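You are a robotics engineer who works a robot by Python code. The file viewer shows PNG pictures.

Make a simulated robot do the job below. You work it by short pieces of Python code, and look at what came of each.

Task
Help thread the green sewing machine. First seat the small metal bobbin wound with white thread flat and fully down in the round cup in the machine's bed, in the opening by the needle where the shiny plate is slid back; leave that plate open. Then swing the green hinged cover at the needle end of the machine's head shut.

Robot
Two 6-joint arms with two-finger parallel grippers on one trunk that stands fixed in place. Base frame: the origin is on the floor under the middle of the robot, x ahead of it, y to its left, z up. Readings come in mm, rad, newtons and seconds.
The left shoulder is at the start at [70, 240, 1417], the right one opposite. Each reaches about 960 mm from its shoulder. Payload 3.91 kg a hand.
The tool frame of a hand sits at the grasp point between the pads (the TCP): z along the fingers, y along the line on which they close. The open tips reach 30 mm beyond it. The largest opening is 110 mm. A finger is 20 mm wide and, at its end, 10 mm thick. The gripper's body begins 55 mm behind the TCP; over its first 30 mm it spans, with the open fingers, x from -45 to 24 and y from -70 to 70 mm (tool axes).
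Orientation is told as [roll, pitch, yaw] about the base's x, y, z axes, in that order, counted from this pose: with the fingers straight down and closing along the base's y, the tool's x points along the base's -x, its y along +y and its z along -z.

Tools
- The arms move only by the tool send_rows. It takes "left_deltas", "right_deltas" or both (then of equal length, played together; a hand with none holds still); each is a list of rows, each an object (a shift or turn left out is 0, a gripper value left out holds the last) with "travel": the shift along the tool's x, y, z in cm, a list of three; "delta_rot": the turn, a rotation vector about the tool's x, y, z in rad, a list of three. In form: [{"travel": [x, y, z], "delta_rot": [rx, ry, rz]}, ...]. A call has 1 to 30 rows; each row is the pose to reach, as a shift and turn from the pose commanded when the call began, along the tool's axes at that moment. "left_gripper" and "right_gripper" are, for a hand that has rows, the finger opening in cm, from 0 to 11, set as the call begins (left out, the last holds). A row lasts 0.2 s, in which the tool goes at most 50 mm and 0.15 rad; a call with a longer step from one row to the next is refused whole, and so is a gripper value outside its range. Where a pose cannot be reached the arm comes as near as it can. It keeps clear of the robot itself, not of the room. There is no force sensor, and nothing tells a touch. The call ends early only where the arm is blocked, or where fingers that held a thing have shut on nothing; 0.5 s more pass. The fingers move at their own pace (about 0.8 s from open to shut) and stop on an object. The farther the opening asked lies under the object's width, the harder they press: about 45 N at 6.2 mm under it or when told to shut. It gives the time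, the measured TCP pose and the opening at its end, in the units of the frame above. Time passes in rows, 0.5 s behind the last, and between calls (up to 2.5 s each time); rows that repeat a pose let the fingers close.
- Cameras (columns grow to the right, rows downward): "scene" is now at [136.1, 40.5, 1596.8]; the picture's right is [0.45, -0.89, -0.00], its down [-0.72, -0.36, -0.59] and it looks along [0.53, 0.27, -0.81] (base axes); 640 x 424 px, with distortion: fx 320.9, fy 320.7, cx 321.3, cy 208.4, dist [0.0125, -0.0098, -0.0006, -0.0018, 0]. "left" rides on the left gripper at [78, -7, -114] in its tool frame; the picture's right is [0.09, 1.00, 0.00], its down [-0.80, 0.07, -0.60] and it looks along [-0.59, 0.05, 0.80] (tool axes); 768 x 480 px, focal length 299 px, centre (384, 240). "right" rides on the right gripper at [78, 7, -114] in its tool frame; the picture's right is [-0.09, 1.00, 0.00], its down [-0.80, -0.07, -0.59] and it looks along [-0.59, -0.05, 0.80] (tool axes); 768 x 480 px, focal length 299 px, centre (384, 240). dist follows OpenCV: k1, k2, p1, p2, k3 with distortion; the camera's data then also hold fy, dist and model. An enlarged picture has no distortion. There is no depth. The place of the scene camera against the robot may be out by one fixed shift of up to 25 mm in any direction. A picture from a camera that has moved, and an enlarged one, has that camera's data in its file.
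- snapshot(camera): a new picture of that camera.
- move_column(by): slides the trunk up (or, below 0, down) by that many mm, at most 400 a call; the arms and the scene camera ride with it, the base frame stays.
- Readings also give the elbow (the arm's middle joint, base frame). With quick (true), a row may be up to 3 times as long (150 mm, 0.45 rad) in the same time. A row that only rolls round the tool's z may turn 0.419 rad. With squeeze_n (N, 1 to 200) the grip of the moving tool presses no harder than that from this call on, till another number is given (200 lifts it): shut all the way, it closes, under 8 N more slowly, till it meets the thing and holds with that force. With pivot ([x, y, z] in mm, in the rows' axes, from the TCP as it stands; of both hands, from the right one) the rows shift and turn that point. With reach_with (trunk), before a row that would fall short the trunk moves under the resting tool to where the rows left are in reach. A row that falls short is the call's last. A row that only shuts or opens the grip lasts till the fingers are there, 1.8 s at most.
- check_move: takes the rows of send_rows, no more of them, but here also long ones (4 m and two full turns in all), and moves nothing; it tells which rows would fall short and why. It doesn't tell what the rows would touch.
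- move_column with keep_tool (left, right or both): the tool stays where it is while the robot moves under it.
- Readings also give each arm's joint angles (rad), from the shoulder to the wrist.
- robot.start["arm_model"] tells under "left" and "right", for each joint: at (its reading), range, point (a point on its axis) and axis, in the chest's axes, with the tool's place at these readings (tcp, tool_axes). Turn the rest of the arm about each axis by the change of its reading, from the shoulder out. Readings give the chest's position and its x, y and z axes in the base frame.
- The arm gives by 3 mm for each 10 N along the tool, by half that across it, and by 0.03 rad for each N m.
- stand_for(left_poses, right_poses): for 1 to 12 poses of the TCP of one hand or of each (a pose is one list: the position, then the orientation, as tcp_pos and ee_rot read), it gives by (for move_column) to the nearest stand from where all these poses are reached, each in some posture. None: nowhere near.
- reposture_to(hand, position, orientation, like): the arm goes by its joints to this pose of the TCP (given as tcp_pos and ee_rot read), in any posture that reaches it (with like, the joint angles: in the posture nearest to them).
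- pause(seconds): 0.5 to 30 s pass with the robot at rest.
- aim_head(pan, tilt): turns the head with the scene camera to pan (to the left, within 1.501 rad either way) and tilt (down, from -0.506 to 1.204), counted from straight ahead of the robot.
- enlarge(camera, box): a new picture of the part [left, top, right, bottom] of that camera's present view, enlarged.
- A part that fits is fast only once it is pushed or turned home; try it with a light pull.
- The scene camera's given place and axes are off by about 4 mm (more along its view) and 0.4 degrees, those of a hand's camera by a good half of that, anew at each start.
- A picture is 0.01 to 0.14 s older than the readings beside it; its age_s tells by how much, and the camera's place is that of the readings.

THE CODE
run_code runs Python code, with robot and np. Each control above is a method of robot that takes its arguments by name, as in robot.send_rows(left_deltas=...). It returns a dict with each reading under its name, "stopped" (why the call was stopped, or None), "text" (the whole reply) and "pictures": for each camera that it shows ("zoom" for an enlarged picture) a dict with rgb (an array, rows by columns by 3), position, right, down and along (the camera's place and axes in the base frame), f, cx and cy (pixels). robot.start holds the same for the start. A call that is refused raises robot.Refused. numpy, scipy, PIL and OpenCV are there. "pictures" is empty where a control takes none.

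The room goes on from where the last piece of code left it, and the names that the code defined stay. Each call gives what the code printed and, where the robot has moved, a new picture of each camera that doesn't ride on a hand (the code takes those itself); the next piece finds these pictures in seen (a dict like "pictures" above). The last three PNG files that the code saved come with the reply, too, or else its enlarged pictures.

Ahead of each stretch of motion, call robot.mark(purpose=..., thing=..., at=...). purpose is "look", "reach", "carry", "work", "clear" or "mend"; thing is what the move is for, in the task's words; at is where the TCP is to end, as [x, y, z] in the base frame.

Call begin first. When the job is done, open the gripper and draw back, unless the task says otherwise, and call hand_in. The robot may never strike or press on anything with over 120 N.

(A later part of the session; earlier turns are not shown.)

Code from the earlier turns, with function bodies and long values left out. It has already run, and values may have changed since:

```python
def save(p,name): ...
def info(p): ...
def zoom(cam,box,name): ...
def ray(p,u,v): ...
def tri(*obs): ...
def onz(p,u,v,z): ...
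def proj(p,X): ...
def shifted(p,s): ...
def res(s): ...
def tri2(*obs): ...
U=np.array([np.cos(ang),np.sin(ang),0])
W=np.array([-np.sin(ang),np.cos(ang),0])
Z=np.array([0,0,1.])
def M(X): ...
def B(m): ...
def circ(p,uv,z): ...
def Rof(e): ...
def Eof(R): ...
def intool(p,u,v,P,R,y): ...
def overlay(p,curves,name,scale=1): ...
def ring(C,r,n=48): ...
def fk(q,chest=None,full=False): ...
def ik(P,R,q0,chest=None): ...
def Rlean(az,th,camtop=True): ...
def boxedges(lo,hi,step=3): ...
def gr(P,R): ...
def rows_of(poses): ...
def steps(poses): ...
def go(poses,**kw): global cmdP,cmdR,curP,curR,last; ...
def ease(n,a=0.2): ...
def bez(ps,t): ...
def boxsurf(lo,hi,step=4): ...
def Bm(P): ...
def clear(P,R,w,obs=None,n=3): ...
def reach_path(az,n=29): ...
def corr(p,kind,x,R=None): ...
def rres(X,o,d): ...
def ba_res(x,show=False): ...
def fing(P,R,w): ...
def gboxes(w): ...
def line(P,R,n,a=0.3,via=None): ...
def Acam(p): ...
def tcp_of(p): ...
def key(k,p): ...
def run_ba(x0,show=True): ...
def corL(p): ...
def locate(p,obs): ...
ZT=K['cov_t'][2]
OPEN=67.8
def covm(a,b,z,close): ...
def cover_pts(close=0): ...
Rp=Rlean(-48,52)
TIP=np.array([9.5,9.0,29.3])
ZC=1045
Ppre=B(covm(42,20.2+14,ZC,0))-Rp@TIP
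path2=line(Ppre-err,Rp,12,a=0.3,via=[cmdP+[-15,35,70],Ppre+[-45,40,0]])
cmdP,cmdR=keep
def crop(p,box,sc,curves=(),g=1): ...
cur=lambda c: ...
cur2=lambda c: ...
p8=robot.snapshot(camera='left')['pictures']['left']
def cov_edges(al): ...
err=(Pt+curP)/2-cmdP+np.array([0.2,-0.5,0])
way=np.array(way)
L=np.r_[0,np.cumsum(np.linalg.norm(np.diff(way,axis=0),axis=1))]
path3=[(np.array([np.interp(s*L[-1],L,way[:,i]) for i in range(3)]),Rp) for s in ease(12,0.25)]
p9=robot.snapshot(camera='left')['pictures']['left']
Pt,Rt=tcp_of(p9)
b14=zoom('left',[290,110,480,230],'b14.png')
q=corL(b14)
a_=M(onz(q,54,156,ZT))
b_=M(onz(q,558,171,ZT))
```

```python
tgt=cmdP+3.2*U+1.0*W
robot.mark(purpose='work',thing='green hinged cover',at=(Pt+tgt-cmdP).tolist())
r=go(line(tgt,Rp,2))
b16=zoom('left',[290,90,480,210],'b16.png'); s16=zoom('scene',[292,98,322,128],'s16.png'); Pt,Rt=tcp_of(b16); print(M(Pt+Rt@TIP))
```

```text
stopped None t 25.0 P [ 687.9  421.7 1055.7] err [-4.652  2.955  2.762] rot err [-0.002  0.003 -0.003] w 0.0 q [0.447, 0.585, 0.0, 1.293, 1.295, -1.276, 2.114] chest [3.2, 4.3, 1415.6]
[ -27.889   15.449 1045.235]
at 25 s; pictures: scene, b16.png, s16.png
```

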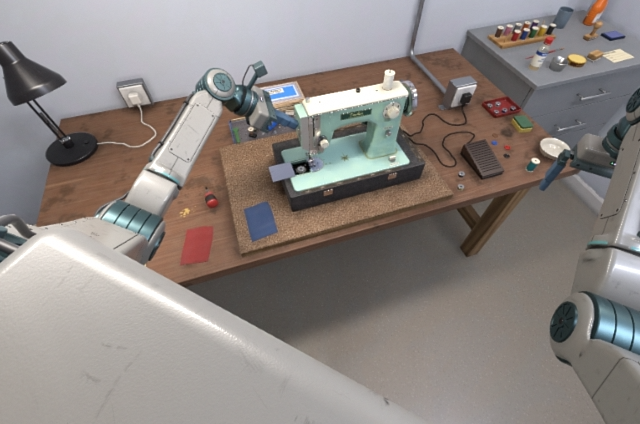

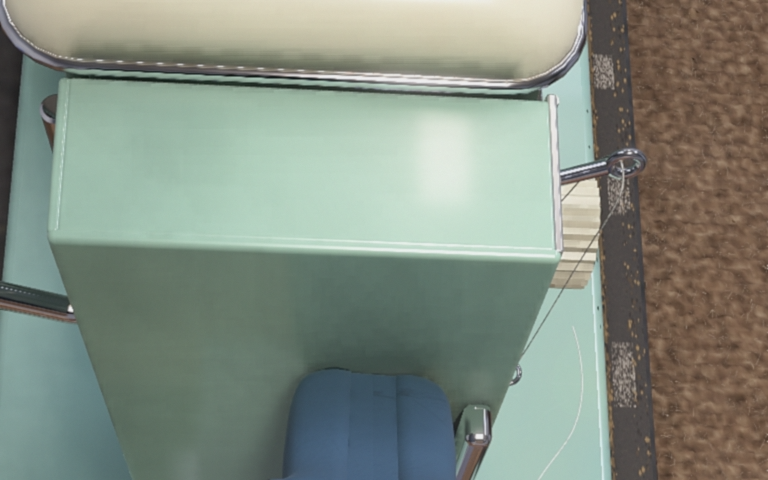

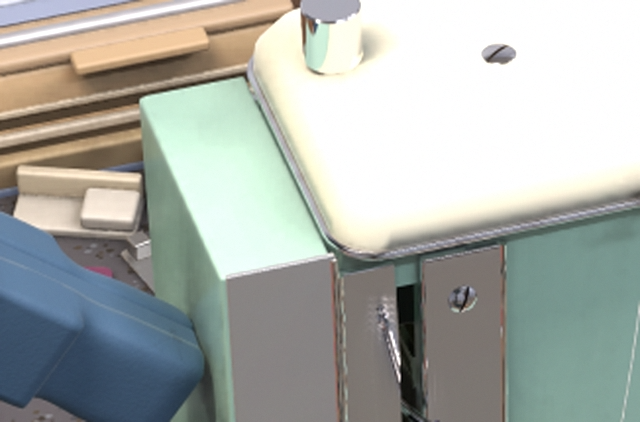

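```python
end=cmdP-115*U-15*W+45*Z
print(robot.check_move(left_deltas=rows_of([(end,Rp)]))['text'])
robot.mark(purpose='clear',thing='green hinged cover',at=(end+err).tolist())
r=go(line(cmdP-22*U+4*Z,Rp,2))
r=go(line(end,Rp,6),left_gripper=11,squeeze_n=200)
s17=zoom('scene',[262,88,352,188],'s17.png'); s18=zoom('scene',[275,150,325,184],'s18.png')
p10=robot.snapshot(camera='left')['pictures']['left']; u,v=proj(corL(p10),B([-20,31,1050])); print(u,v)
b17=zoom('left',[int(u-96),max(0,int(v-60)),int(u+96),max(0,int(v-60))+120],'b17.png')
```

```text
every row is in reach
stopped None t 26.2 P [ 674.   434.9 1058.6] err [-2.995  0.598  1.662] rot err [-0.002  0.002  0.002] w 0.0 q [0.408, 0.632, 0.0, 1.326, 1.347, -1.265, 2.117] chest [6.0, 0.2, 1415.2]
stopped None t 27.9 P [ 597.8  492.6 1100.1] err [-2.828  3.144  2.162] rot err [-0.001  0.001  0.002] w 110.1 q [0.188, 0.923, 0.0, 1.508, 1.646, -1.157, 2.15] chest [4.7, 0.7, 1415.1]
352.2200338344706 61.337776158195254
at 28 s; pictures: scene, s17.png, s18.png, b17.png
```

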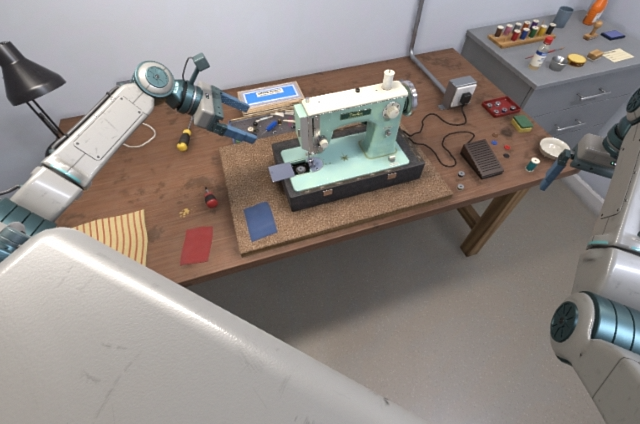

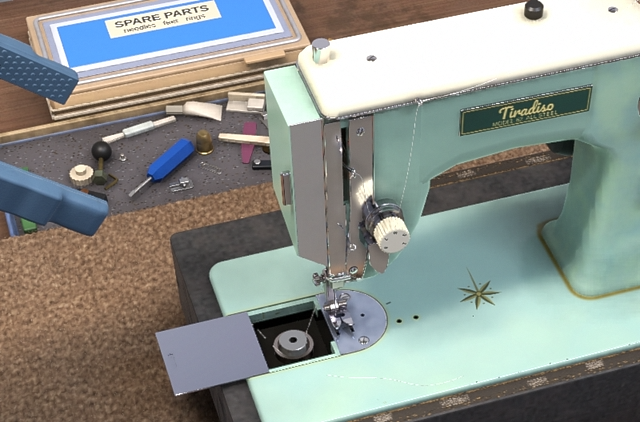

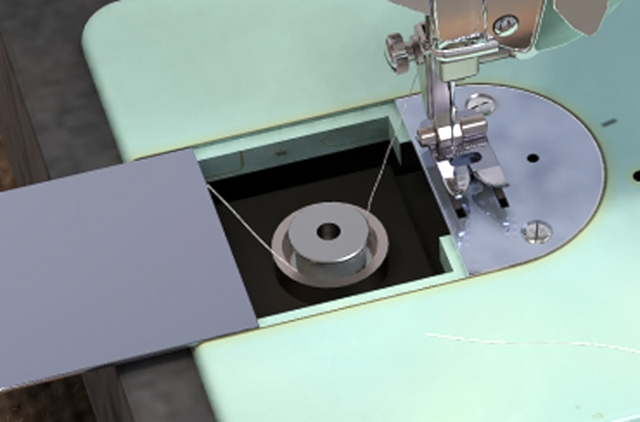

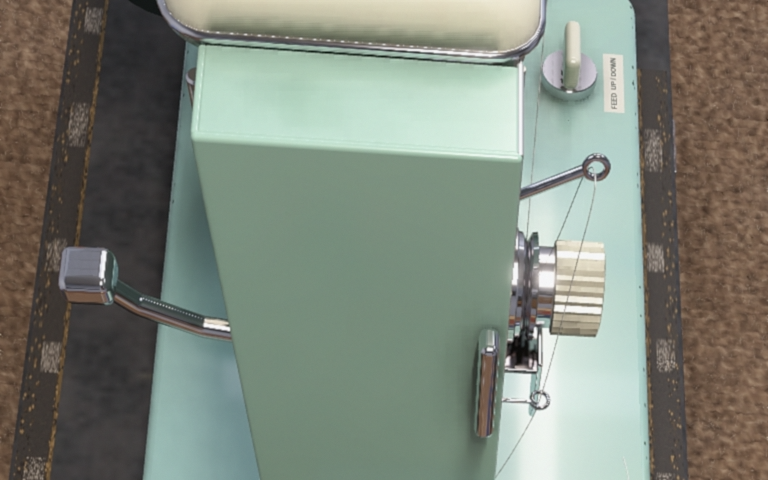

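Request:
hand_in()

```text
Handed in.
```

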